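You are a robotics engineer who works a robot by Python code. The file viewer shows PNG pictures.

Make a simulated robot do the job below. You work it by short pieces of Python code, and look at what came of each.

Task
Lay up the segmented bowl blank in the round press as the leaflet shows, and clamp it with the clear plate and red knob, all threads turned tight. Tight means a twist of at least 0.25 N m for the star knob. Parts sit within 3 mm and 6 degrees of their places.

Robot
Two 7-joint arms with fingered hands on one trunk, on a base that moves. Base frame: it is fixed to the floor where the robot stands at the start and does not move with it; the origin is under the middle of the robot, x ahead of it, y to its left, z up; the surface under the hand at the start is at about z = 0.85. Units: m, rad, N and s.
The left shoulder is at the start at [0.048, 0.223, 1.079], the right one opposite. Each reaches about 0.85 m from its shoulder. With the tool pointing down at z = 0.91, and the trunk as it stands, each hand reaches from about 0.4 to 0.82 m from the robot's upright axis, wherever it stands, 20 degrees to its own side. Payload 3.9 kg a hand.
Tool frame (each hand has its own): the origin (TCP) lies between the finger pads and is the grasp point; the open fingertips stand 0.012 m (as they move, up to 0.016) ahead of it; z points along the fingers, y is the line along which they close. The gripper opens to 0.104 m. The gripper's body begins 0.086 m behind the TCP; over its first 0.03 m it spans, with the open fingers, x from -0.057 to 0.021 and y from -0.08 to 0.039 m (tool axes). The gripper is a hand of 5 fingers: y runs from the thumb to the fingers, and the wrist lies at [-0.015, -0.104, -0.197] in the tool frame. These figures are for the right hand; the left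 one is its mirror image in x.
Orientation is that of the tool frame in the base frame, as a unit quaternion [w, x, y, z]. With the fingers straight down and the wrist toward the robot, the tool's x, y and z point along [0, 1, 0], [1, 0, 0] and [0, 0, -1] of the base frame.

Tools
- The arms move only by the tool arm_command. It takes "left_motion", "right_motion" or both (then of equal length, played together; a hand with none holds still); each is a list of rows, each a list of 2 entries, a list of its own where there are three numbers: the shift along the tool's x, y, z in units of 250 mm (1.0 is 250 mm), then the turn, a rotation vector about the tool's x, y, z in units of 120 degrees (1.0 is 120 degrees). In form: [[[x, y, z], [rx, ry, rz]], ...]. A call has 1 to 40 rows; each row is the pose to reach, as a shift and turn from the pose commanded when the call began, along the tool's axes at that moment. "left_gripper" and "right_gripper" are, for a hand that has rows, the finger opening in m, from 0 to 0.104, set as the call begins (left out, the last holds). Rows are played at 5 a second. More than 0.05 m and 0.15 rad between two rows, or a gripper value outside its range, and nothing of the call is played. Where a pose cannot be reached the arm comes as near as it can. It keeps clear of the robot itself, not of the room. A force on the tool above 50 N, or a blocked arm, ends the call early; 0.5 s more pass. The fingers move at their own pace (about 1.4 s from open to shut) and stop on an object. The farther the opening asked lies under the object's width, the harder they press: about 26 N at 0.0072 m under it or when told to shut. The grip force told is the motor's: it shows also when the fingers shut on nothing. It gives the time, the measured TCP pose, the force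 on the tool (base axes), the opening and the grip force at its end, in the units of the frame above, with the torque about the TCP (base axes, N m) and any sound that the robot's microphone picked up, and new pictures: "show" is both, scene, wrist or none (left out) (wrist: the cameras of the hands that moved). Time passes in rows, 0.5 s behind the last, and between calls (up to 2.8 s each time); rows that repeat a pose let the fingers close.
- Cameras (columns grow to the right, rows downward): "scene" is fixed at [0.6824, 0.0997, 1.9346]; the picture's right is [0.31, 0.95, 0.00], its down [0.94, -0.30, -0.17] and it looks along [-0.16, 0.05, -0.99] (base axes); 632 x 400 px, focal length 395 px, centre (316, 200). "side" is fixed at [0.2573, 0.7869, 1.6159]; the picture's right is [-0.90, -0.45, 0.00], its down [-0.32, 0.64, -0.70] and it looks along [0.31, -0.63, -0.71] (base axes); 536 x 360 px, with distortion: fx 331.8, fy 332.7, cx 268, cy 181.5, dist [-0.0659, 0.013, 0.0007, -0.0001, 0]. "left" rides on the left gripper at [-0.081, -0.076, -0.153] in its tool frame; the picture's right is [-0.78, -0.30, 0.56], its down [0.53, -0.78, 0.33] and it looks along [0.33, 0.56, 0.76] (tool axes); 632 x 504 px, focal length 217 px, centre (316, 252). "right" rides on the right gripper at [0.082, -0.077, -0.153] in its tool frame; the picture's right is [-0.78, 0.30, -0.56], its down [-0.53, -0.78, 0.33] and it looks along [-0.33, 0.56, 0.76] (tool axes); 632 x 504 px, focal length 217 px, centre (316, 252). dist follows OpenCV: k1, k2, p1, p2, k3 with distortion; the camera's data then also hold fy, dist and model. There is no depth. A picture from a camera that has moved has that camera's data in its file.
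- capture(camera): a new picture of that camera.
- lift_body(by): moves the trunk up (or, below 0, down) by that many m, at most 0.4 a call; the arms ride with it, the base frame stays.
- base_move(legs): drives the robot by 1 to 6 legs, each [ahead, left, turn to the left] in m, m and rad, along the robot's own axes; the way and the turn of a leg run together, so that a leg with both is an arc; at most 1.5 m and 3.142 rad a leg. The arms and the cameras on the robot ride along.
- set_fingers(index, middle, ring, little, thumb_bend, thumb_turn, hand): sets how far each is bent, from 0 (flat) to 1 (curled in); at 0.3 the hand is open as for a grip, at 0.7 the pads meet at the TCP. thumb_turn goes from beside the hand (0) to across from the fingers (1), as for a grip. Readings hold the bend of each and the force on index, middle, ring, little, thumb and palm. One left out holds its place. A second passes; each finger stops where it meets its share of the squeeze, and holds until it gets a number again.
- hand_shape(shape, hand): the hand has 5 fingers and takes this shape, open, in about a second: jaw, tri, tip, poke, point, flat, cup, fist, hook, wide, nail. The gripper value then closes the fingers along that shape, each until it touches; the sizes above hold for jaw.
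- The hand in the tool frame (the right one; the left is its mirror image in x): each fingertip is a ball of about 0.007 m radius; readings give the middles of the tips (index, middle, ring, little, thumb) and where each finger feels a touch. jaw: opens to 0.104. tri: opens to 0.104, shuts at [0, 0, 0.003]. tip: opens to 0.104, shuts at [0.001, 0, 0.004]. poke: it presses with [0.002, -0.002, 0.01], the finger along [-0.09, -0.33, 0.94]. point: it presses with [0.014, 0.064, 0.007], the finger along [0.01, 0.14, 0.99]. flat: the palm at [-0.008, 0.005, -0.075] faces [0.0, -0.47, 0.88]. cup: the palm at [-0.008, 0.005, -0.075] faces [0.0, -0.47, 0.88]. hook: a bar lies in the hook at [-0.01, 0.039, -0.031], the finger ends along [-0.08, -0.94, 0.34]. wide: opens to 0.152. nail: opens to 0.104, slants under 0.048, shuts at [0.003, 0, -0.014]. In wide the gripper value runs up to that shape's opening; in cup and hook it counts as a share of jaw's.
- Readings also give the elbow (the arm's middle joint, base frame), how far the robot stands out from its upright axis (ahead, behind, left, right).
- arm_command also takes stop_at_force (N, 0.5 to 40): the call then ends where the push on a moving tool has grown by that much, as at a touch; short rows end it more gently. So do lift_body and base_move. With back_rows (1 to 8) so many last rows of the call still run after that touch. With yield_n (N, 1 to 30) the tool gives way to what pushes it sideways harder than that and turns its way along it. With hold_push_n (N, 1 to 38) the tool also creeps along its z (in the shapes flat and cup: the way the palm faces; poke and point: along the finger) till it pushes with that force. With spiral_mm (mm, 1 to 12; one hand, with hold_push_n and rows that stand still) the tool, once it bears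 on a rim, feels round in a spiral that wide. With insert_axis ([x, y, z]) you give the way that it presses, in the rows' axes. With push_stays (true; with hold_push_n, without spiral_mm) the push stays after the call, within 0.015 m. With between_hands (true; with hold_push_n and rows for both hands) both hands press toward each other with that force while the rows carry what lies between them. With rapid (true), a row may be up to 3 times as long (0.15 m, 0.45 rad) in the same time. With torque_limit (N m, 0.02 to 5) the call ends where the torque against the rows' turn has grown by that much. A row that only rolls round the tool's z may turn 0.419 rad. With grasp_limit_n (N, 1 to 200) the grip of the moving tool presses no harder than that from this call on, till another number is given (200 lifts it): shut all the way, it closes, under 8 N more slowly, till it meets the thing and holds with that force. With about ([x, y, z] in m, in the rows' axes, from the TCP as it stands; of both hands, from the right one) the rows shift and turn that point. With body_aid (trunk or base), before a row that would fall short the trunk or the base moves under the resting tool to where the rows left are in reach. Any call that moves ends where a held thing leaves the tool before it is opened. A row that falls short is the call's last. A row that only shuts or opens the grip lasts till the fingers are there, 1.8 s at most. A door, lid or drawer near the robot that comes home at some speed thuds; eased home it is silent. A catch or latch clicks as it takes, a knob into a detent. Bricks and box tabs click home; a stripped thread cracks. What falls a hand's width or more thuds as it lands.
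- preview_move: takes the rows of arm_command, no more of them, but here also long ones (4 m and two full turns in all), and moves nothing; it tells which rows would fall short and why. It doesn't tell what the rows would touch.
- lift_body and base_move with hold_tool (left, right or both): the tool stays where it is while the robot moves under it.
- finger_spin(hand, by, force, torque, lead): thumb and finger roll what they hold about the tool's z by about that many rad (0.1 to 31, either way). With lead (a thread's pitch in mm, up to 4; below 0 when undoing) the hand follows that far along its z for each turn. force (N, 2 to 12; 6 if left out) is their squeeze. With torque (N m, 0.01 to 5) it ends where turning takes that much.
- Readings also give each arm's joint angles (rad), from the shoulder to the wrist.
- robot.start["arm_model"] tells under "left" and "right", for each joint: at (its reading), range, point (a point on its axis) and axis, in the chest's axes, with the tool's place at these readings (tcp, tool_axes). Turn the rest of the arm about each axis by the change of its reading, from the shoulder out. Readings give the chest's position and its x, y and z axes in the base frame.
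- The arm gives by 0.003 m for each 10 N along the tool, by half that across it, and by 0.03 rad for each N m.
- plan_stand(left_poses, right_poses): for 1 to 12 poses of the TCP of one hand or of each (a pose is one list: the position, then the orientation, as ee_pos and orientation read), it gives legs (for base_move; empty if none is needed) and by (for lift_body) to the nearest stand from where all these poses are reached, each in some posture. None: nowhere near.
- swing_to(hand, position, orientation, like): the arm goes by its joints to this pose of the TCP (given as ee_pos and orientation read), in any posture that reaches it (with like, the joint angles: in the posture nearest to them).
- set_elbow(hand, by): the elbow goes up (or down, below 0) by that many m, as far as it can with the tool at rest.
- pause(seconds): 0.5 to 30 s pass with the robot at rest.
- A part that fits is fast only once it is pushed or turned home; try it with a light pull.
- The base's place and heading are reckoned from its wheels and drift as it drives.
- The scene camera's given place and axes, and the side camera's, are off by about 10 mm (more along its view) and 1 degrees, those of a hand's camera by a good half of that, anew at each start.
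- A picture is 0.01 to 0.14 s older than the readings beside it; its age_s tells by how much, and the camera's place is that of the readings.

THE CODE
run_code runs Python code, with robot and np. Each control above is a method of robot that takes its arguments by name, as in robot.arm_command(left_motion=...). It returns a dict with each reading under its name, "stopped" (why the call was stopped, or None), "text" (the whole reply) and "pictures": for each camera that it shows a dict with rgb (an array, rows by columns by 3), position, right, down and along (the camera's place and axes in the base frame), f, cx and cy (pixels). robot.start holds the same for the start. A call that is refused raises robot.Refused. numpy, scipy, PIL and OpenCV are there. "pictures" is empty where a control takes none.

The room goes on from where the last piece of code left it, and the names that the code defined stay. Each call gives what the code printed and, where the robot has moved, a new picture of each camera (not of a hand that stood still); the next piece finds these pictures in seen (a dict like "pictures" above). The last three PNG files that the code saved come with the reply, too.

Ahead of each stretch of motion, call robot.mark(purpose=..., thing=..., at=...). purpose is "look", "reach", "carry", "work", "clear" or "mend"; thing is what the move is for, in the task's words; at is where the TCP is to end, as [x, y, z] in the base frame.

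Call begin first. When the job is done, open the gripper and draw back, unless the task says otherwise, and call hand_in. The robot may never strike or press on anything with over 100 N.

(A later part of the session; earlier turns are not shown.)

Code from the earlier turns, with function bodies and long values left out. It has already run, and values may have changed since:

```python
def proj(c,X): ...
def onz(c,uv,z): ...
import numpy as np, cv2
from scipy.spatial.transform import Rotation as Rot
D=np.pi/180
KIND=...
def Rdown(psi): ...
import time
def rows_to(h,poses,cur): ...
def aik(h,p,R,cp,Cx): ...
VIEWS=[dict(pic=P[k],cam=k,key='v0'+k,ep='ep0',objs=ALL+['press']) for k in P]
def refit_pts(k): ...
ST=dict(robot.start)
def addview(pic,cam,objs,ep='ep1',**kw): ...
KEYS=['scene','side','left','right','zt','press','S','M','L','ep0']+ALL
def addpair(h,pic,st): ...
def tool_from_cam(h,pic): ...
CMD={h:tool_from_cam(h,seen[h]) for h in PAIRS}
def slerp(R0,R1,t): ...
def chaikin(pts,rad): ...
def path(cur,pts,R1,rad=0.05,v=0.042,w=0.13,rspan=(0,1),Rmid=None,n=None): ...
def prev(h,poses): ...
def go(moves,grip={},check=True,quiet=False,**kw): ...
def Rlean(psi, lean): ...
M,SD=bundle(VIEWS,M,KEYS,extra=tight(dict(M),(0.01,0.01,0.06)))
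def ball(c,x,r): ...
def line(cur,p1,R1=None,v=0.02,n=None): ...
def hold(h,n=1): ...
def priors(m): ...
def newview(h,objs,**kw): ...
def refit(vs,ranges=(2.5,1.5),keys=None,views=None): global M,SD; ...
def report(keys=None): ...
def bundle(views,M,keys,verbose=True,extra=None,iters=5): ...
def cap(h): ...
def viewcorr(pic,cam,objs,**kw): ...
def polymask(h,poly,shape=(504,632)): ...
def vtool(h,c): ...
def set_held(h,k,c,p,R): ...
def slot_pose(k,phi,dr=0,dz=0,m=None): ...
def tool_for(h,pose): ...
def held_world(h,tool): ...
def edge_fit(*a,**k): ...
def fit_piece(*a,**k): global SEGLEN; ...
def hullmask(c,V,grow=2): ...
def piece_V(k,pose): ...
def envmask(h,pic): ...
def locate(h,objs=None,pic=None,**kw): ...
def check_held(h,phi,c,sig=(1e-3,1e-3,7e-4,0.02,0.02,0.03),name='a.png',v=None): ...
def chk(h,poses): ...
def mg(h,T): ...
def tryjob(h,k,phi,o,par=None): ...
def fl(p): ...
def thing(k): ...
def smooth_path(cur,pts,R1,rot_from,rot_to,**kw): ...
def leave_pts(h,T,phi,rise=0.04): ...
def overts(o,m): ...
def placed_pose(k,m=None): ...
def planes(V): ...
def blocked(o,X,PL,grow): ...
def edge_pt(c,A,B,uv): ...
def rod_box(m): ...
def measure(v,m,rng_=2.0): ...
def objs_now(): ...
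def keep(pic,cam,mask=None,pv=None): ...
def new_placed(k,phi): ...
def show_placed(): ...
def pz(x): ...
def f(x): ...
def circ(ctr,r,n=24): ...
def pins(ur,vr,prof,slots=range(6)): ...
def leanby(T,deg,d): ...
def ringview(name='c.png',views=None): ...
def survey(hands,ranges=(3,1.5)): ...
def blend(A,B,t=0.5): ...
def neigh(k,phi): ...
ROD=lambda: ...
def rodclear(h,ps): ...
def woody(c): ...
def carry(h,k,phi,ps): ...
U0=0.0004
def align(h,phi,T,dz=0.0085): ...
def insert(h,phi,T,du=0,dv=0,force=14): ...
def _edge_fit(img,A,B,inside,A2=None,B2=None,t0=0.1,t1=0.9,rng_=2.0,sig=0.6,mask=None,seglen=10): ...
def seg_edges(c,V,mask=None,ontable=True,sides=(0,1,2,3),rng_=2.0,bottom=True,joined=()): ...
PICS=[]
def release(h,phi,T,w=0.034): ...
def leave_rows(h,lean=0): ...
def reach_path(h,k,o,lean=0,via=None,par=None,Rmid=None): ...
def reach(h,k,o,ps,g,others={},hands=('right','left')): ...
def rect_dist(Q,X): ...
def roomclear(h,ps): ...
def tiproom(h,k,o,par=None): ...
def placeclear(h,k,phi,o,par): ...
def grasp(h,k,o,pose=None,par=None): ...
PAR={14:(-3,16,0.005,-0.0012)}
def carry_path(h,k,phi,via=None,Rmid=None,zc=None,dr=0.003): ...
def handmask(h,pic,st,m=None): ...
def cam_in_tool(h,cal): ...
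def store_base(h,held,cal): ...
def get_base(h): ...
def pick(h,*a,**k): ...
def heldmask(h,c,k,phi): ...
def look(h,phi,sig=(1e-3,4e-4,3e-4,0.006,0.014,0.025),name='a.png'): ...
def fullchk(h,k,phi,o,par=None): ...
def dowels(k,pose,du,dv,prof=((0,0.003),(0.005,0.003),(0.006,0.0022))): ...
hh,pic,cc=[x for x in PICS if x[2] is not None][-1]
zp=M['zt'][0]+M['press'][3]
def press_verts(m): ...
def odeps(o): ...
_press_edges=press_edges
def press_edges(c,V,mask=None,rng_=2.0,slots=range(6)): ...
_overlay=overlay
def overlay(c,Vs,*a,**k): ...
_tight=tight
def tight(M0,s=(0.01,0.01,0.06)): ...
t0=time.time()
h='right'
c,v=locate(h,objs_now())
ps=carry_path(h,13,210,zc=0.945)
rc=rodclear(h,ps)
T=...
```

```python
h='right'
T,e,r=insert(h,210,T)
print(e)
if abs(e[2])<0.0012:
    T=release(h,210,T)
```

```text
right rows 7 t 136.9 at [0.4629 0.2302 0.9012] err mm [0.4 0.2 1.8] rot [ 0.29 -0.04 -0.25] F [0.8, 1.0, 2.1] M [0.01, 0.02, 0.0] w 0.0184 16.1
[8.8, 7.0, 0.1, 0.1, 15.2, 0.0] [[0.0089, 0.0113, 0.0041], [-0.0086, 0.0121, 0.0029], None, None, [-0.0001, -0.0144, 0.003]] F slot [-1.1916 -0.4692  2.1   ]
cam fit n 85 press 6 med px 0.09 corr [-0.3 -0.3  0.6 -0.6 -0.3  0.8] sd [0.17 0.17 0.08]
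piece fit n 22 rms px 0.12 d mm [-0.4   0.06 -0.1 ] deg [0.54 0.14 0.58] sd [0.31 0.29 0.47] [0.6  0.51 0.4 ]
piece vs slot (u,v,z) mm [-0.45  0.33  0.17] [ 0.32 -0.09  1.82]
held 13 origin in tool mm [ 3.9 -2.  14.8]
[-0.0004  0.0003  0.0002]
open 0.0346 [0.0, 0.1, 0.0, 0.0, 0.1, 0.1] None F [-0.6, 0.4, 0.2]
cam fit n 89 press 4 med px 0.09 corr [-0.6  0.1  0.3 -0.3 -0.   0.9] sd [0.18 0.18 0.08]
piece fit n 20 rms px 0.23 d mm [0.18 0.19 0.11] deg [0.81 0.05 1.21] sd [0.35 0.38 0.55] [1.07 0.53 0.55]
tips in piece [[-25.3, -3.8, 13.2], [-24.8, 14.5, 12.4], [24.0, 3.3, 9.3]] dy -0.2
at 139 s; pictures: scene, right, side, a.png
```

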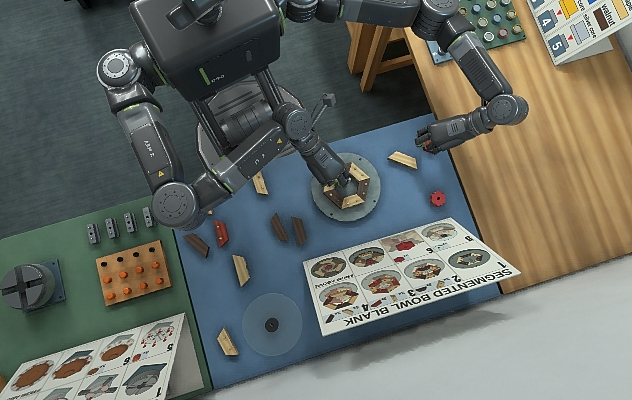

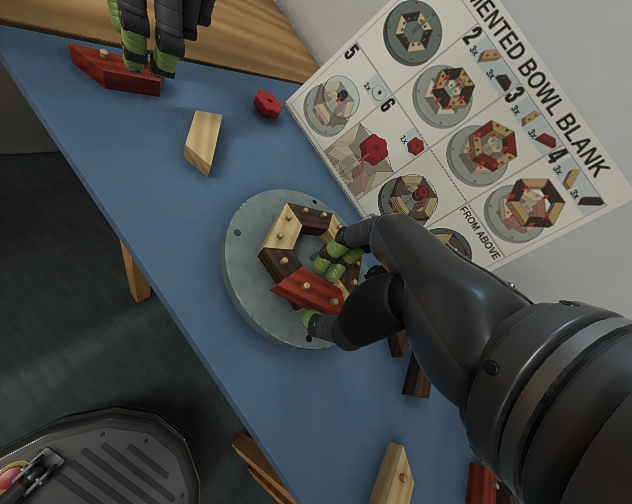

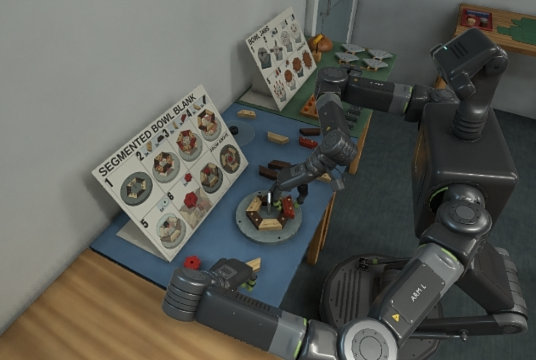

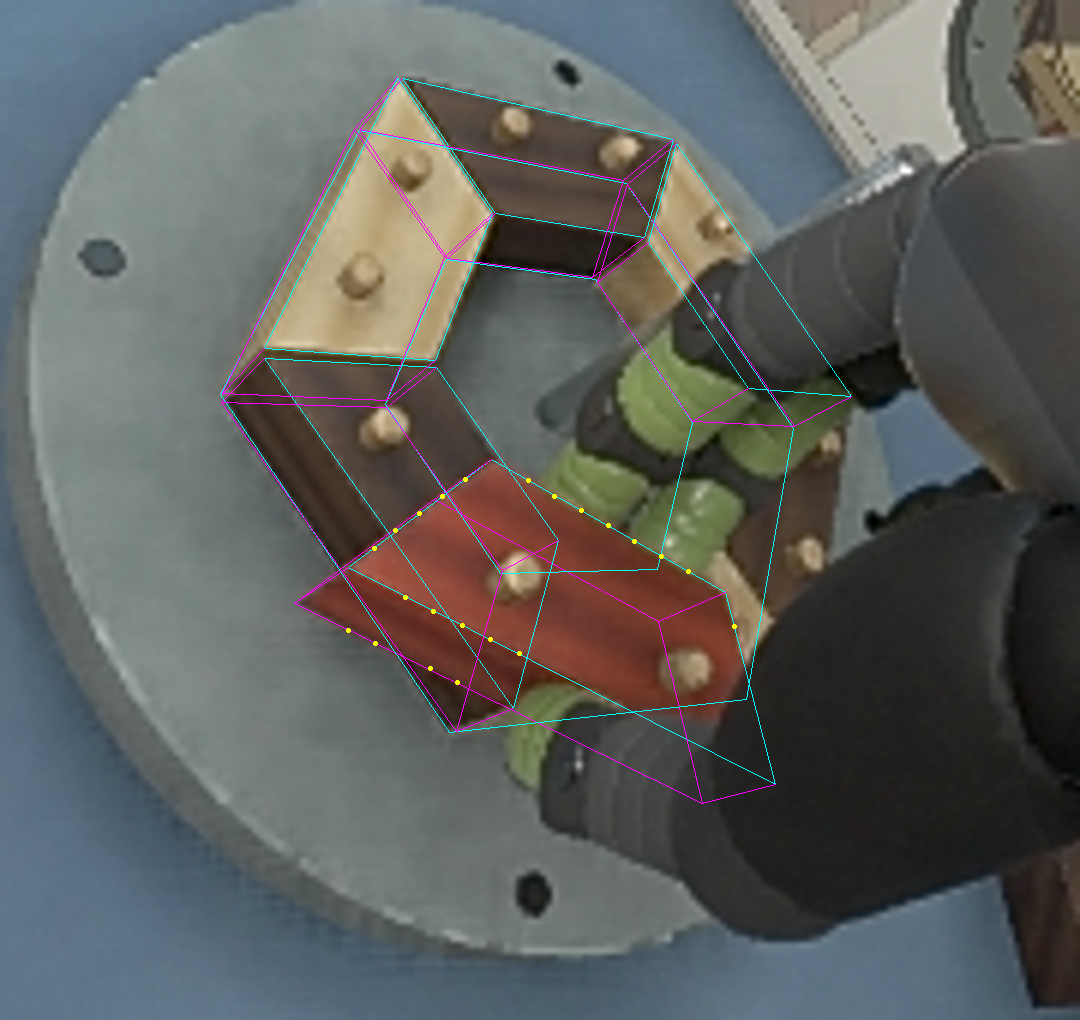

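```python
h='right'
g=grasp(h,15,1); print(g[0], np.degrees(np.arctan2(g[1][1,1],g[1][0,1])), np.degrees(np.arctan2(CMD[h][1][1,1],CMD[h][1][0,1])))
ps,g=reach_path(h,15,1,lean=4,via=[(0.55,0.08,0.975),(0.68,-0.07,0.96)])
print(len(ps),rodclear(h,ps),roomclear(h,ps),prev(h,ps),tiproom(h,15,1),placeclear(h,15,270,1,PAR[15]))
print([ (np.round(p,3).tolist(),round(np.degrees(np.arctan2(R[1,1],R[0,1])))) for p,R in ps])
```

```text
[ 0.801  -0.1585  0.864 ] -77.30918238891661 29.45335839677507
22 [11, 12, 14, 32, 64, 73, 97, 129, 160, 176, 183, 197, 217, 245, 277, 314, 356, 404, 448, 451, 449, 447] [81. 39. 53.] every row is in reach (np.float64(114.3), 12) 7
[([0.462, 0.23, 0.903], 29), ([0.462, 0.23, 0.91], 29), ([0.461, 0.229, 0.921], 29), ([0.453, 0.224, 0.95], 29), ([0.43, 0.2, 0.969], 27), ([0.457, 0.168, 0.972], 21), ([0.488, 0.14, 0.973], 13), ([0.515, 0.113, 0.974], 6), ([0.541, 0.088, 0.974], -2), ([0.564, 0.063, 0.973], -9), ([0.586, 0.039, 0.971], -17), ([0.607, 0.014, 0.968], -24), ([0.628, -0.011, 0.966], -32), ([0.65, -0.035, 0.963], -39), ([0.673, -0.061, 0.961], -47), ([0.699, -0.084, 0.957], -54), ([0.73, -0.107, 0.953], -62), ([0.764, -0.131, 0.949], -69), ([0.796, -0.155, 0.938], -75), ([0.801, -0.158, 0.908], -77), ([0.801, -0.158, 0.898], -77), ([0.801, -0.158, 0.893], -77)]
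at 139 s; pictures: scene, side
```

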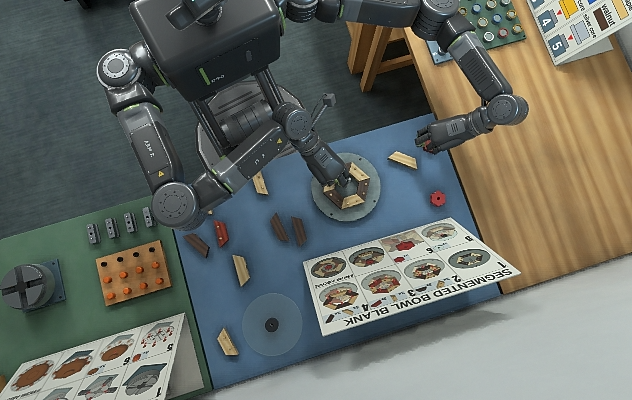

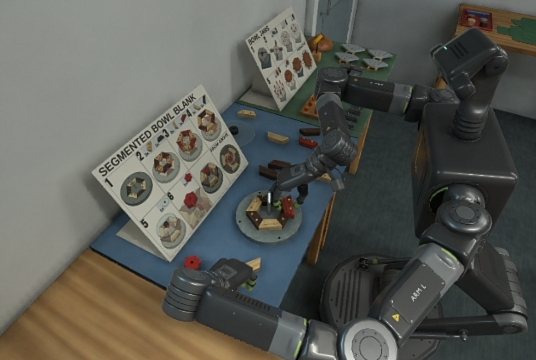

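```python
T=reach(h,15,1,ps,g)
```

```text
right rows 22 t 143.4 at [ 0.8008 -0.1589  0.8924] err mm [-0.2 -0.4 -0.6] rot [ 0.2   0.13 -0.44] F [0.0, -0.1, -0.5] M [0.03, 0.01, 0.03] w 0.0362 0.1
n 4221 median px 0.089 rms 0.188
placed #8 at 240: u 0.0 v 0.1 z 0.3 mm yaw 1.7 deg sd [0.1 0.1 0.1]
placed #11 at 180: u -0.2 v 0.6 z 0.1 mm yaw 1.5 deg sd [0.1 0.1 0.1]
placed #3 at 0: u -0.0 v -0.2 z 0.2 mm yaw 0.3 deg sd [0.1 0.1 0.1]
placed #14 at 60: u 0.3 v 0.3 z 0.1 mm yaw 0.2 deg sd [0.1 0.1 0.1]
placed #17 at 300: u -0.0 v 0.0 z -0.1 mm yaw -0.2 deg sd [0.2 0.2 0.1]
placed #5 at 120: u 0.4 v -0.1 z 0.2 mm yaw 0.9 deg sd [0.2 0.3 0.1]
placed #13 at 210: u 0.3 v 0.3 z 0.6 mm yaw 1.2 deg sd [0.4 0.6 0.4]
Traceback (most recent call last):
  File "code49", line 26, in survey
    ringview('c.png',[vcam(w,M) for w in vs]); return vs
    ~~~~~~~~^^^^^^^^^^^^^^^^^^^^^^^^^^^^^^^^^
  File "code49", line 16, in ringview
    ims.append(np.array(overlay(c,Vs,b,max(1,int(np.ceil(600/(2*r_)))),None).resize((600,600),Image.BICUBIC)))
                        ~~~~~~~^^^^^^^^^^^^^^^^^^^^^^^^^^^^^^^^^^^^^^^^^^^^^
  File "code77", line 35, in overlay
    def overlay(c,Vs,*a,**k): return _overlay(c,[V[:12] if len(V)==28 else V for V in Vs],*a,**k)
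                                     ~~~~~~~~^^^^^^^^^^^^^^^^^^^^^^^^^^^^^^^^^^^^^^^^^^^^^^^^^^^^
  File "code17", line 136, in overlay
    im=Image.fromarray(gam(c['rgb'],g)).crop(box); im=im.resize((im.width*s,im.height*s),Image.BICUBIC); d=ImageDraw.Draw(im)
ValueError: Coordinate 'right' is less than 'left'
at 143 s; pictures: scene, right, side
```

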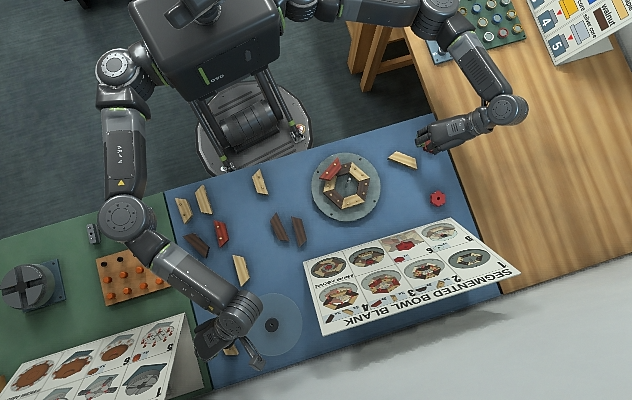

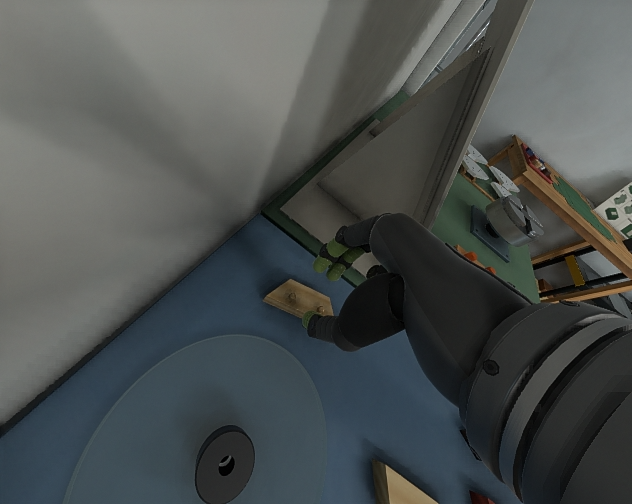

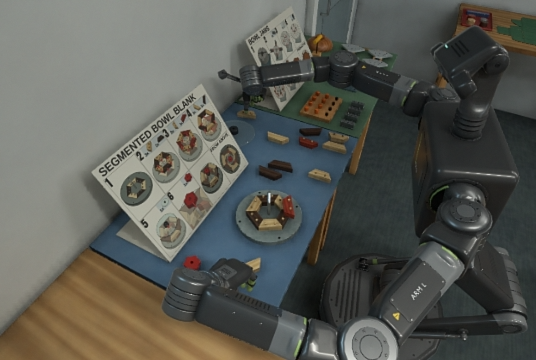

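```python
_ringview=ringview
def ringview(name,cams):
    ok=[c for c in cams if (np.r_[M['press'][:2],0.88]-c['position'])@c['along']>0.05]
    try: _ringview(name,ok)
    except Exception as ex: print('ringview',ex)
c,v=locate(h,objs_now()); T=vtool(h,c); PLATEV=[c]
g=grasp(h,15,1); print(M[15],M[12],'to go',((g[0]-T[0])*1e3).round(1),(Rot.from_matrix(g[1]@T[1].T).as_rotvec()/D).round(2))
im=overlay(c,[overts(15,M)],(230,230,390,370),6,'a.png')
```

```text
cam fit n 15 press 0 med px 0.09 corr [ 0.3  0.6  1.4  0.8 -1.2 -3. ] sd [0.56 0.47 0.44]
[ 0.8037 -0.157   1.7944] [ 0.6354 -0.0712 -1.5537] to go [  1.1   1.3 -27.1] [-0.22 -0.18  0.38]
at 143 s; pictures: a.png
```

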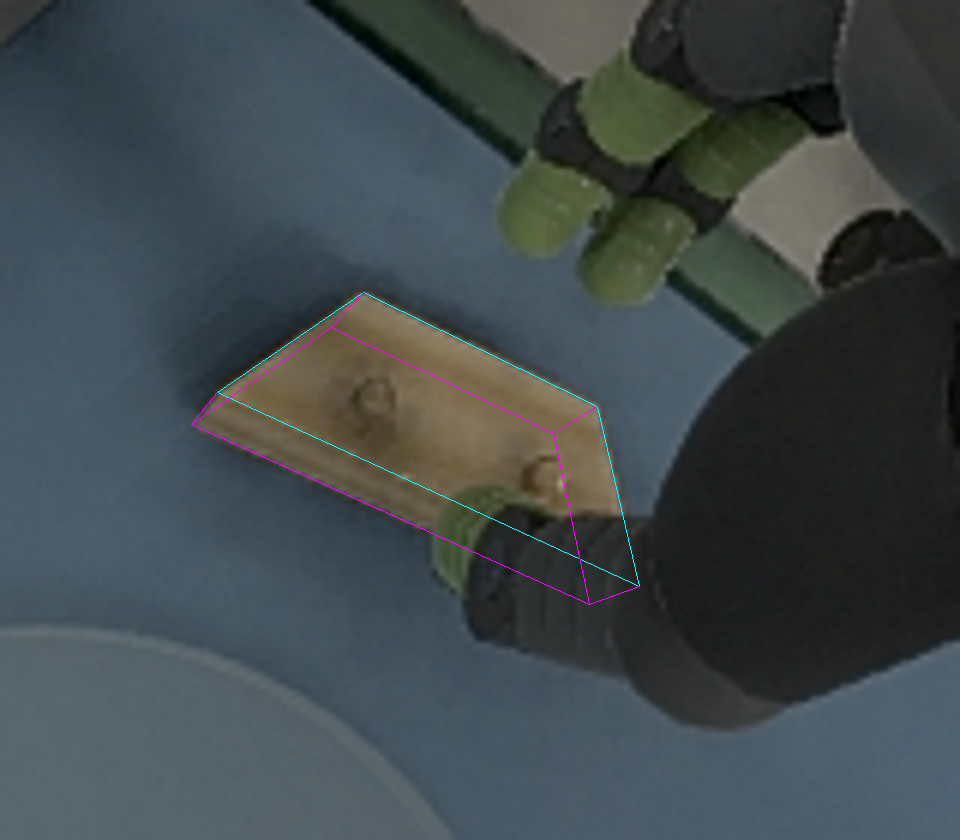

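```python
pick(h,15,1,T)
PLATEV.append(locate(h,objs_now())[0])
k=15
pA,RA=tool_for(h,slot_pose(k,270)); print(pA, np.degrees(np.arctan2(RA[1,1],RA[0,1])))
for via in ([(0.66,-0.05,0.96),(0.55,0.06,0.96)],[(0.62,0,0.96)]):
    ps=carry_path(h,k,270,via=via,Rmid=Rdown(10*D),zc=0.945)
    print(len(ps),rodclear(h,ps),roomclear(h,ps),prev(h,ps))
    print([ (np.round(p,3).tolist(),round(np.degrees(np.arctan2(R[1,1],R[0,1])))) for p,R in ps])
```

```text
right rows 6 t 145.1 at [ 0.8009 -0.1593  0.8643] err mm [-0.4 -1.   0.3] rot [0.09 0.18 0.03] F [-0.1, 0.2, -0.3] M [-0.02, 0.0, -0.02] w 0.0362 0.1
cam fit n 10 press 0 med px 0.06 corr [-0.3  1.  -0.1 -1.8 -0.6  0.5] sd [0.52 0.46 0.71]
grasp error mm (tool) [-0.9 -0.4  0.2]
  >> left_mean force: [0.0, -0.19, 0.11]
  >> right_mean force: [0.17, -0.16, -0.07]
w 0.0235 [5.0, 5.7, 0.0, 0.0, 11.0, 0.0] [[0.0092, 0.0127, 0.0029], [-0.0087, 0.0129, 0.0034], None, None, [-0.0002, -0.0128, 0.0032]] F [0.17, -0.16, -0.07]
cam fit n 3 press 0 med px 0.17 corr [-0.5  0.1  0.1  0.1 -0.8  0.7] sd [0.63 0.99 0.97]
piece fit n 23 rms px 0.15 d mm [-1.93 -0.87  0.04] deg [ 0.03  0.12 -0.72] sd [0.16 0.16 0.2 ] [0.44 0.57 0.41]
held 15 origin in tool mm [ 1.1 -0.2 14.3]
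cam fit n 3 press 0 med px 0.22 corr [-0.5  0.1  0.1  0.1 -0.8  0.7] sd [0.63 0.99 0.97]
[0.5095 0.2067 0.8995] 90.63376950644856
30 [444, 449, 437, 411, 382, 355, 331, 310, 292, 277, 265, 255, 248, 243, 244, 232, 219, 207, 193, 175, 153, 131, 108, 83, 56, 28, 18, 14, 12, 11] [92. 40. 53.] every row is in reach
[([0.801, -0.159, 0.874], -77), ([0.801, -0.159, 0.904], -76), ([0.795, -0.153, 0.933], -69), ([0.778, -0.14, 0.946], -62), ([0.759, -0.126, 0.949], -55), ([0.743, -0.113, 0.951], -47), ([0.727, -0.101, 0.953], -40), ([0.711, -0.089, 0.955], -33), ([0.697, -0.078, 0.956], -26), ([0.682, -0.067, 0.958], -19), ([0.669, -0.056, 0.959], -11), ([0.655, -0.044, 0.959], -4), ([0.643, -0.032, 0.96], 3), ([0.63, -0.02, 0.96], 10), ([0.618, -0.008, 0.96], 17), ([0.605, 0.005, 0.96], 24), ([0.593, 0.017, 0.96], 32), ([0.58, 0.03, 0.96], 39), ([0.568, 0.044, 0.96], 46), ([0.556, 0.059, 0.96], 53), ([0.546, 0.076, 0.96], 60), ([0.537, 0.095, 0.96], 68), ([0.528, 0.117, 0.96], 75), ([0.52, 0.141, 0.959], 82), ([0.511, 0.168, 0.954], 89), ([0.509, 0.193, 0.939], 91), ([0.509, 0.201, 0.932], 91), ([0.509, 0.202, 0.927], 91), ([0.509, 0.203, 0.922], 91), ([0.509, 0.204, 0.92], 91)]
30 [444, 449, 437, 411, 382, 355, 331, 309, 290, 274, 262, 252, 244, 239, 240, 230, 216, 202, 188, 170, 151, 128, 105, 82, 56, 28, 18, 14, 12, 11] [84. 40. 53.] every row is in reach
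[([0.801, -0.159, 0.874], -77), ([0.801, -0.159, 0.904], -76), ([0.795, -0.153, 0.932], -69), ([0.779, -0.139, 0.945], -62), ([0.762, -0.124, 0.948], -55), ([0.746, -0.111, 0.95], -47), ([0.731, -0.097, 0.951], -40), ([0.717, -0.085, 0.952], -33), ([0.703, -0.073, 0.953], -26), ([0.69, -0.061, 0.954], -19), ([0.677, -0.05, 0.955], -11), ([0.664, -0.038, 0.956], -4), ([0.651, -0.027, 0.957], 3), ([0.638, -0.015, 0.958], 10), ([0.627, -0.003, 0.959], 17), ([0.615, 0.01, 0.96], 24), ([0.605, 0.024, 0.96], 32), ([0.594, 0.039, 0.96], 39), ([0.584, 0.054, 0.96], 46), ([0.574, 0.07, 0.96], 53), ([0.563, 0.086, 0.96], 60), ([0.551, 0.104, 0.96], 68), ([0.539, 0.122, 0.96], 75), ([0.525, 0.143, 0.959], 82), ([0.513, 0.169, 0.954], 89), ([0.509, 0.193, 0.939], 91), ([0.509, 0.201, 0.932], 91), ([0.509, 0.202, 0.927], 91), ([0.509, 0.203, 0.922], 91), ([0.509, 0.204, 0.92], 91)]
at 146 s; pictures: scene, right, side, b.png
```

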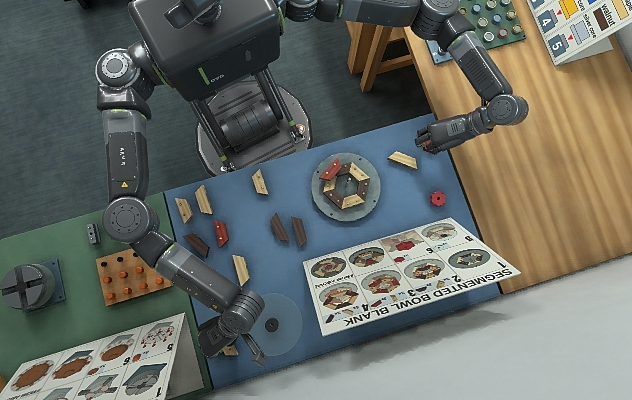

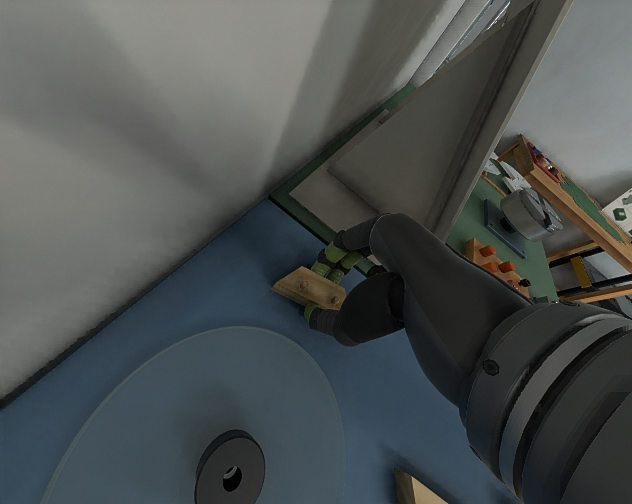

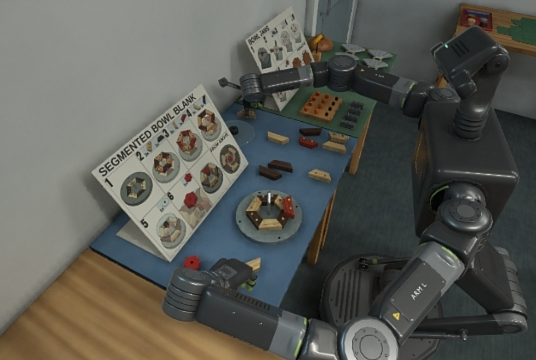

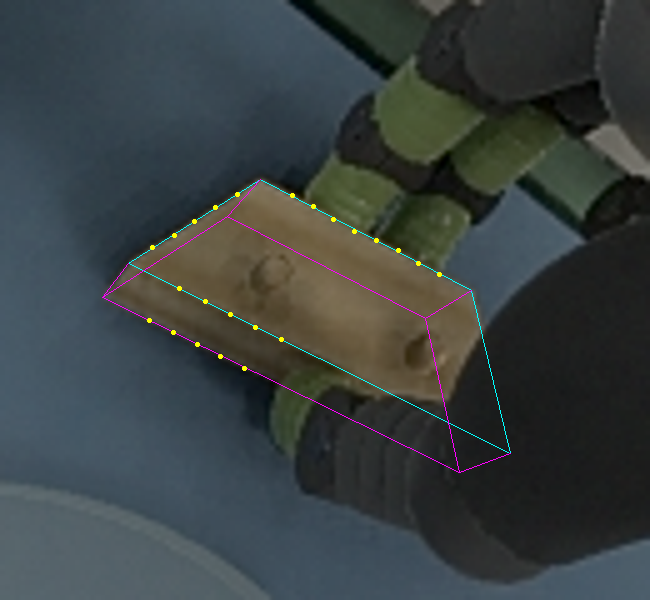

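```python
T,e=carry(h,15,270,ps)
```

```text
right rows 30 t 152.6 at [0.5083 0.2038 0.9212] err mm [-1.1  0.1  0.7] rot [-0.13  0.2  -0.13] F [0.1, 0.5, -1.1] M [0.0, 0.01, 0.03] w 0.0221 16.2
cam fit n 89 press 4 med px 0.08 corr [ 0.4  0.7  0.2 -0.5  0.7  0.2] sd [0.18 0.17 0.07]
piece fit n 21 rms px 0.14 d mm [-0.7   0.26  0.09] deg [-0.06 -0.48  0.32] sd [0.19 0.14 0.29] [0.33 0.47 0.34]
piece vs slot (u,v,z) mm [ 2.69 -0.06 21.54] [-0.23 -0.62  0.16]
held 15 origin in tool mm [ 0.9  0.5 14.1]
at 153 s; pictures: scene, right, side, a.png
```

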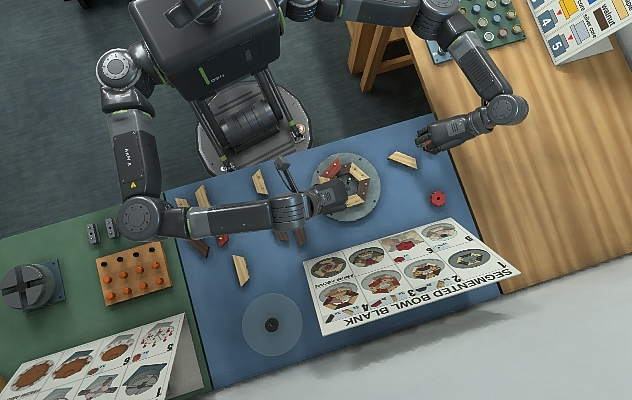

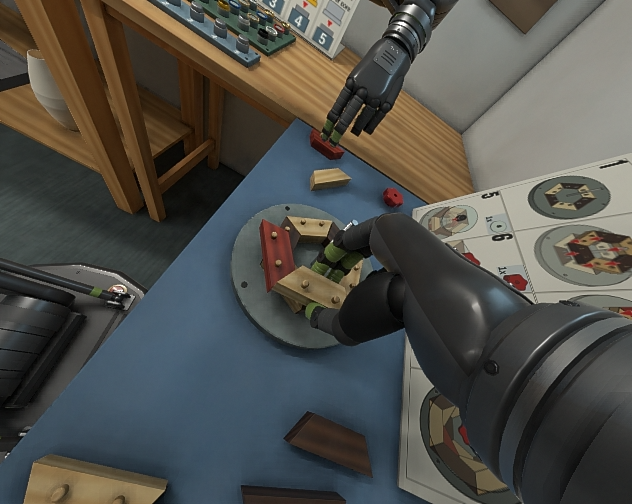

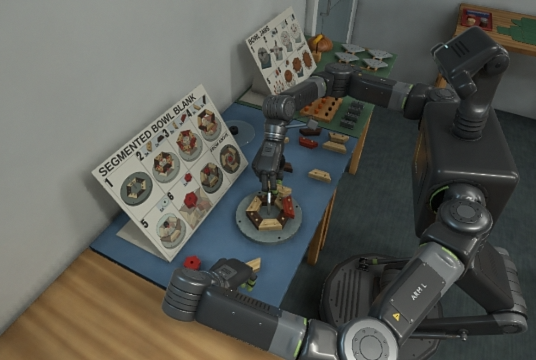

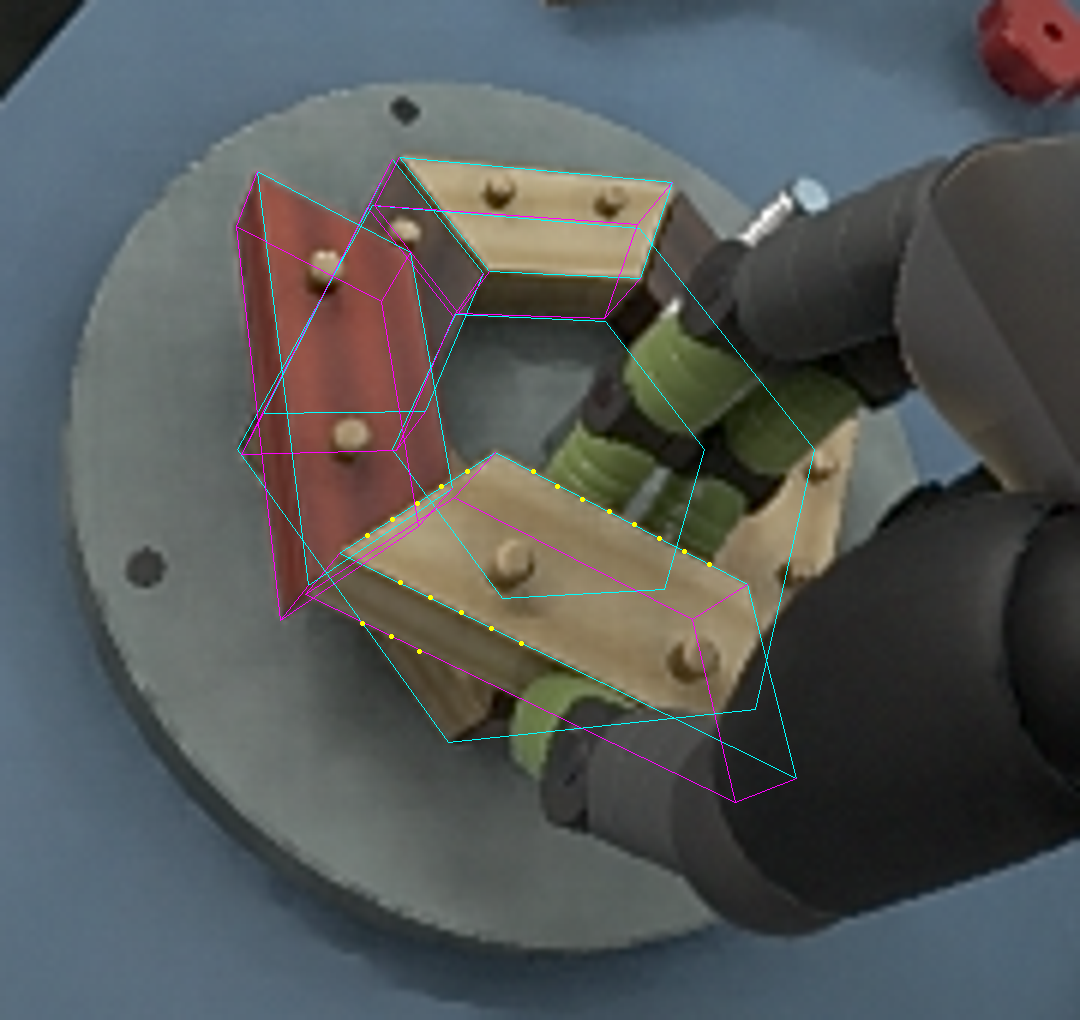

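```python
def finish(h,phi,T):
    T,e,r=align(h,phi,T)
    if r['stopped'] or abs(e[0]-U0)>0.0009 or abs(e[1])>0.0009: print('check first',e,r['stopped']); return T,False
    T,e,r=insert(h,phi,T)
    if abs(e[2])<0.0012: return release(h,phi,T),True
    return T,False
print(U0)
T,ok=finish(h,270,T)
```

```text
0.0004
right rows 5 t 154.0 at [0.509  0.205  0.9062] err mm [-0.3 -0.6 -1.7] rot [-0.05  0.15  0.18] F [-0.4, -0.1, -0.3] M [-0.01, 0.0, 0.02] w 0.0218 15.8
[7.1, 7.5, 0.0, 0.0, 14.5, 0.0] [[0.008, 0.0133, 0.0031], [-0.0092, 0.0134, 0.0037], None, None, [-0.0012, -0.012, 0.0029]]
cam fit n 76 press 4 med px 0.10 corr [ 0.2 -1.  -0.4  0.1  1.2 -0.1] sd [0.18 0.2  0.07]
piece fit n 22 rms px 0.15 d mm [-0.54  0.49  0.1 ] deg [-0.09 -0.29  0.87] sd [0.19 0.14 0.29] [0.33 0.48 0.33]
piece vs slot (u,v,z) mm [ 0.47 -0.21  7.78] [-0.13  0.18  0.7 ]
held 15 origin in tool mm [ 0.6  0.3 14.1]
right rows 7 t 155.6 at [0.5089 0.2067 0.8988] err mm [-0.   0.9  0.6] rot [ 0.06 -0.33 -0.33] F [1.6, 1.6, 2.3] M [0.01, -0.03, 0.03] w 0.0218 15.9
[7.3, 7.8, 0.1, 0.0, 14.5, 0.0] [[0.008, 0.013, 0.0028], [-0.0087, 0.013, 0.0041], None, None, [-0.001, -0.0127, 0.0035]] F slot [-1.6037  1.5963  2.3   ]
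cam fit n 75 press 4 med px 0.11 corr [ 0.4 -0.  -0.9 -0.8 -0.  -0.5] sd [0.17 0.18 0.07]
piece fit n 23 rms px 0.16 d mm [-0.42  0.86  0.29] deg [-0.41 -0.52  1.45] sd [0.31 0.26 0.52] [0.95 0.53 0.53]
piece vs slot (u,v,z) mm [0.13 0.6  0.38] [ 0.04 -0.21  0.26]
held 15 origin in tool mm [ 0.3  0.2 13.9]
open 0.0365 [0.0, 0.1, 0.0, 0.1, 0.1, 0.1] None F [-0.6, 0.2, 0.1]
cam fit n 79 press 4 med px 0.14 corr [ 0.4  0.2 -0.8 -0.3 -0.7  0.1] sd [0.17 0.19 0.07]
piece fit n 23 rms px 0.14 d mm [0.33 0.44 0.45] deg [-0.31 -0.01  0.27] sd [0.34 0.29 0.56] [1.13 0.54 0.61]
tips in piece [[-23.7, -6.5, 11.5], [-24.6, 11.1, 9.2], [25.7, 1.7, 8.6]] dy 1.7
at 157 s; pictures: scene, right, side, a.png
```

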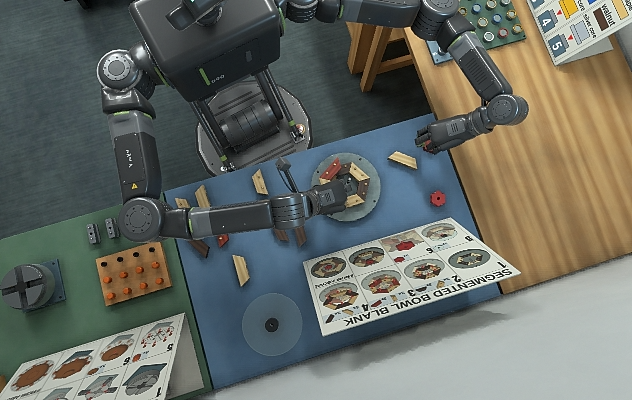

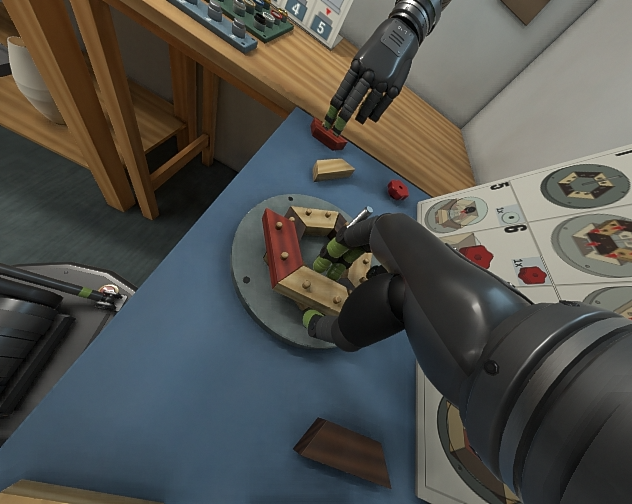

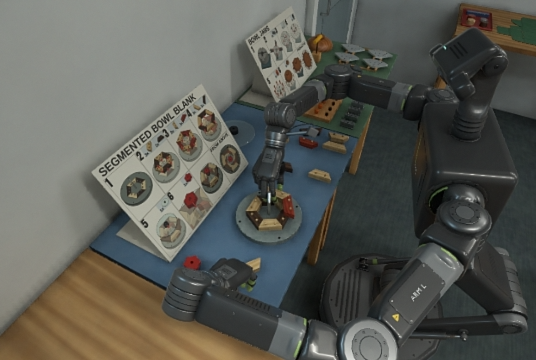

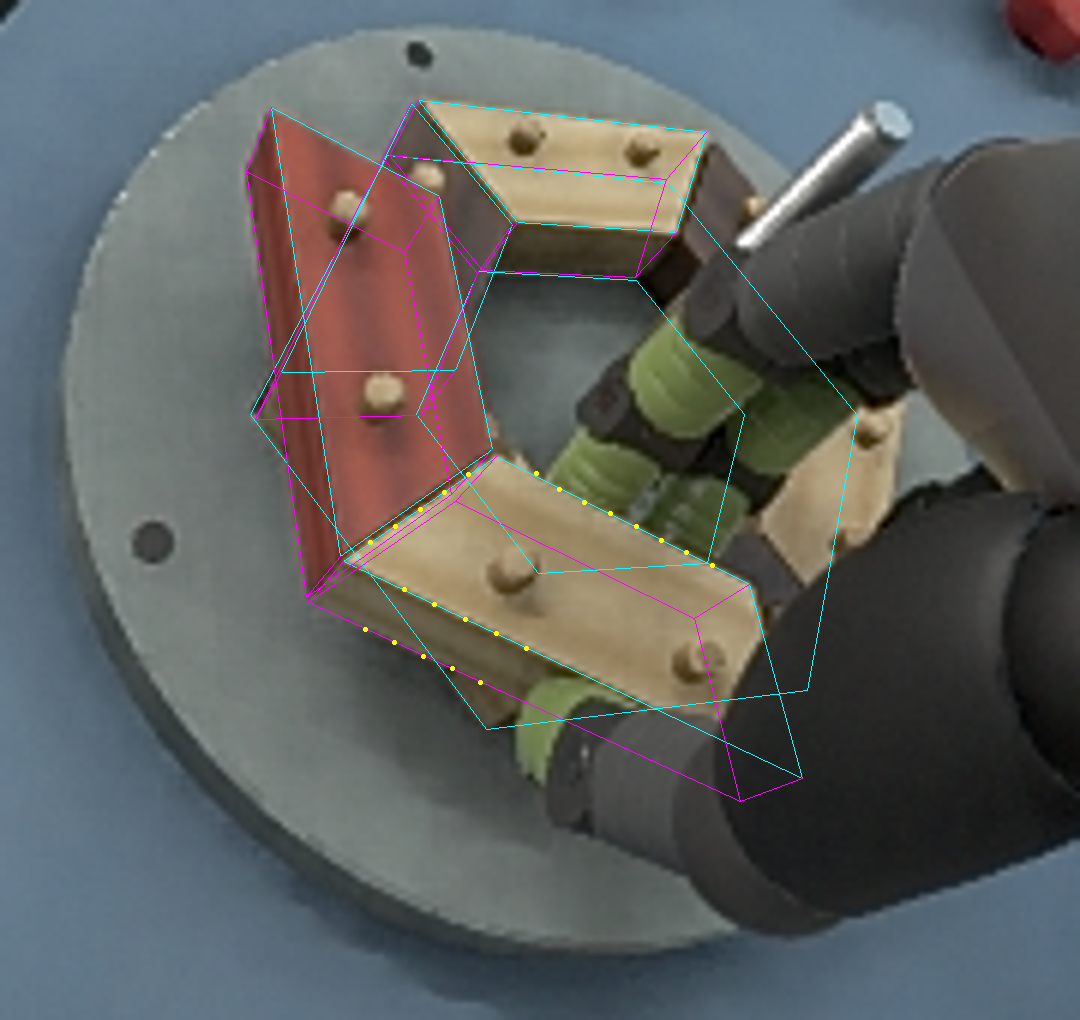

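```python
opts={18:[90],4:[150,30],7:[330,90],1:[30,150],16:[60,180,300],2:[60,180,300],12:[60,180,300],6:[0,120,240],9:[0,120,240],10:[0,120,240]}
cp,Cx=np.array(ST['chest position']),np.array(ST['chest axes']).T
for k,phis in opts.items():
    for hh in ('right','left'):
        for o in (0,1):
            g=grasp(hh,k,o); a=aik(hh,*g,cp,Cx)
            if a is None: continue
            out=[]
            for phi in phis:
                q=grasp(hh,k,o,slot_pose(k,phi)); b=aik(hh,q[0]+[0,0,0.02],q[1],cp,Cx)
                if b is not None: out.append((phi,round(b[0],2),placeclear(hh,k,phi,o,None),roomclear(hh,[q,(q[0]+[0,0,0.06],q[1])])[0]))
            print(k,KIND[k],hh,o,'psi',round(np.degrees(np.arctan2(g[1][1,1],g[1][0,1]))),'pick',round(a[0],2),'room',roomclear(hh,[g,(g[0]+[0,0,0.07],g[1])]),tiproom(hh,k,o),out)
```

```text
18 ('M', 'red') left 0 psi 84 pick 0.34 room [157. 675. 339.] (np.float64(34.3), 16) [(90, np.float64(0.3), 9, np.float64(110.0))]
18 ('M', 'red') left 1 psi -96 pick 0.4 room [163. 750. 373.] (np.float64(26.0), 16) [(90, np.float64(0.62), 8, np.float64(109.0))]
4 ('M', 'maple') right 0 psi 92 pick 0.17 room [194. 337. 434.] (np.float64(75.9), 9) [(150, np.float64(0.36), 9, np.float64(174.0)), (30, np.float64(0.29), 9, np.float64(89.0))]
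4 ('M', 'maple') right 1 psi -88 pick 0.1 room [195. 351. 384.] (np.float64(85.6), 9) []
4 ('M', 'maple') left 0 psi 92 pick 0.0 room [189. 282. 349.] (np.float64(69.7), 9) [(150, np.float64(0.06), 9, np.float64(150.0)), (30, np.float64(0.54), 9, np.float64(85.0))]
4 ('M', 'maple') left 1 psi -88 pick 0.59 room [187. 340. 409.] (np.float64(77.6), 9) [(150, np.float64(0.31), 8, np.float64(170.0)), (30, np.float64(0.12), 8, np.float64(65.0))]
7 ('M', 'red') right 0 psi -92 pick 0.19 room [129. 185. 251.] (np.float64(7.3), 6) [(90, np.float64(0.41), 9, np.float64(118.0))]
7 ('M', 'red') right 1 psi 88 pick 0.57 room [183. 181. 310.] (np.float64(14.6), 6) [(330, np.float64(0.01), 8, np.float64(65.0))]
7 ('M', 'red') left 0 psi -92 pick 0.32 room [190. 188. 336.] (np.float64(12.5), 6) [(330, np.float64(0.59), 9, np.float64(89.0)), (90, np.float64(0.3), 9, np.float64(110.0))]
1 ('M', 'maple') right 0 psi -85 pick 0.1 room [236. 220. 350.] (np.float64(4.4), 2) [(30, np.float64(0.29), 9, np.float64(89.0)), (150, np.float64(0.36), 9, np.float64(174.0))]
1 ('M', 'maple') right 1 psi 95 pick 0.35 room [293. 219. 385.] (np.float64(1.8), 2) []
16 ('L', 'maple') left 0 psi -39 pick 0.71 room [142. 666. 371.] (np.float64(39.2), 18) [(60, np.float64(0.44), 14, np.float64(95.0)), (180, np.float64(0.28), 14, np.float64(173.0)), (300, np.float64(0.77), 14, np.float64(95.0))]
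16 ('L', 'maple') left 1 psi 141 pick 0.07 room [125. 589. 296.] (np.float64(30.1), 18) [(60, np.float64(0.35), 12, np.float64(96.0)), (180, np.float64(0.16), 12, np.float64(187.0)), (300, np.float64(0.19), 12, np.float64(96.0))]
2 ('L', 'maple') right 0 psi 93 pick 0.23 room [261. 250. 402.] (np.float64(3.4), 1) [(60, np.float64(0.4), 14, np.float64(95.0)), (300, np.float64(0.01), 14, np.float64(95.0))]
2 ('L', 'maple') right 1 psi -87 pick 0.01 room [230. 249. 379.] (np.float64(-0.1), 1) [(180, np.float64(0.24), 12, np.float64(187.0)), (300, np.float64(0.61), 12, np.float64(96.0))]
2 ('L', 'maple') left 1 psi -87 pick 0.31 room [256. 244. 412.] (np.float64(-0.1), 1) [(60, np.float64(0.35), 12, np.float64(96.0)), (180, np.float64(0.16), 12, np.float64(187.0)), (300, np.float64(0.19), 12, np.float64(96.0))]
12 ('L', 'maple') right 0 psi -89 pick 0.3 room [ 66. 136. 171.] (np.float64(55.3), 7) [(60, np.float64(0.4), 14, np.float64(95.0)), (300, np.float64(0.01), 14, np.float64(95.0))]
12 ('L', 'maple') right 1 psi 91 pick 0.81 room [110. 102. 200.] (np.float64(63.8), 7) [(180, np.float64(0.24), 12, np.float64(187.0)), (300, np.float64(0.61), 12, np.float64(96.0))]
6 ('L', 'walnut') right 0 psi -60 pick 0.32 room [196. 138. 318.] (np.float64(21.3), 7) [(0, np.float64(0.31), 14, np.float64(79.0)), (120, np.float64(0.32), 14, np.float64(153.0))]
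6 ('L', 'walnut') right 1 psi 120 pick 0.59 room [228. 130. 250.] (np.float64(13.2), 7) [(240, np.float64(0.62), 12, np.float64(152.0))]
9 ('L', 'walnut') right 0 psi 98 pick 0.84 room [ 59. 221. 261.] (np.float64(-0.8), 10) [(0, np.float64(0.31), 14, np.float64(79.0)), (120, np.float64(0.32), 14, np.float64(153.0))]
9 ('L', 'walnut') right 1 psi -82 pick 0.22 room [ 59. 275. 255.] (np.float64(3.5), 10) [(240, np.float64(0.62), 12, np.float64(152.0))]
9 ('L', 'walnut') left 1 psi -82 pick 0.65 room [ 59. 275. 288.] (np.float64(3.5), 10) [(0, np.float64(0.0), 12, np.float64(67.0)), (120, np.float64(0.62), 12, np.float64(152.0)), (240, np.float64(0.45), 12, np.float64(152.0))]
10 ('L', 'walnut') right 0 psi -93 pick 0.22 room [ 30. 316. 219.] (np.float64(-2.9), 9) [(0, np.float64(0.31), 14, np.float64(79.0)), (120, np.float64(0.32), 14, np.float64(153.0))]
10 ('L', 'walnut') right 1 psi 87 pick 0.92 room [ 30. 255. 259.] (np.float64(-0.1), 9) [(240, np.float64(0.62), 12, np.float64(152.0))]
10 ('L', 'walnut') left 0 psi -93 pick 0.68 room [ 30. 316. 249.] (np.float64(-1.9), 9) [(0, np.float64(0.63), 14, np.float64(79.0)), (120, np.float64(0.15), 14, np.float64(153.0)), (240, np.float64(0.53), 14, np.float64(153.0))]
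10 ('L', 'walnut') left 1 psi 87 pick 0.17 room [ 30. 270. 225.] (np.float64(-0.1), 9) [(0, np.float64(0.0), 12, np.float64(67.0)), (120, np.float64(0.62), 12, np.float64(152.0)), (240, np.float64(0.45), 12, np.float64(152.0))]
at 157 s; pictures: none, as the robot has not moved
```

```python
h='right'
def psi(R): return round(float(np.degrees(np.arctan2(R[1,1],R[0,1]))))
def showp(ps): print([(np.round(p,3).tolist(),psi(R)) for p,R in ps])
ps,pts=leave_rows(h,4)
PARK=(np.array([0.50,-0.31,0.99]),Rdown(0*D))
ps+=smooth_path(ps[-1],pts+[PARK[0]],PARK[1],0.06,0.0,rad=0.05)
print(len(ps),rodclear(h,ps),roomclear(h,ps),prev(h,ps)); showp(ps)
g=grasp(h,1,0); print(g[0],psi(g[1]))
p2=smooth_path(PARK,[g[0]+[0,0,0.08],g[0]],g[1],0.0,0.05,rad=0.03)
print(len(p2),robot.preview_move(right_motion=rows_to(h,ps+p2,CMD[h]))['text'][:800])
PS_R=ps
```

```text
19 [9, 11, 12, 32, 68, 107, 146, 182, 216, 250, 284, 317, 352, 388, 426, 453, 478, 498, 505] [111. 204. 296.] every row is in reach
[([0.509, 0.207, 0.902], 89), ([0.509, 0.207, 0.909], 89), ([0.509, 0.205, 0.919], 89), ([0.509, 0.196, 0.947], 89), ([0.509, 0.161, 0.965], 87), ([0.508, 0.121, 0.97], 82), ([0.508, 0.081, 0.972], 75), ([0.507, 0.043, 0.974], 68), ([0.506, 0.009, 0.976], 61), ([0.505, -0.024, 0.977], 54), ([0.505, -0.057, 0.979], 47), ([0.504, -0.089, 0.98], 40), ([0.504, -0.122, 0.982], 33), ([0.503, -0.155, 0.983], 26), ([0.502, -0.191, 0.985], 18), ([0.502, -0.23, 0.986], 11), ([0.501, -0.27, 0.988], 5), ([0.5, -0.3, 0.99], 1), ([0.5, -0.31, 0.99], 0)]
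[ 0.4408 -0.1732  0.8652] -85
15 every row is in reach
right fingertips at the last pose, as now bent (base frame): [[0.45, -0.196, 0.858], [0.433, -0.199, 0.861], [0.422, -0.169, 0.923], [0.412, -0.169, 0.93], [0.436, -0.148, 0.862]]
at 157 s; pictures: scene, side
```

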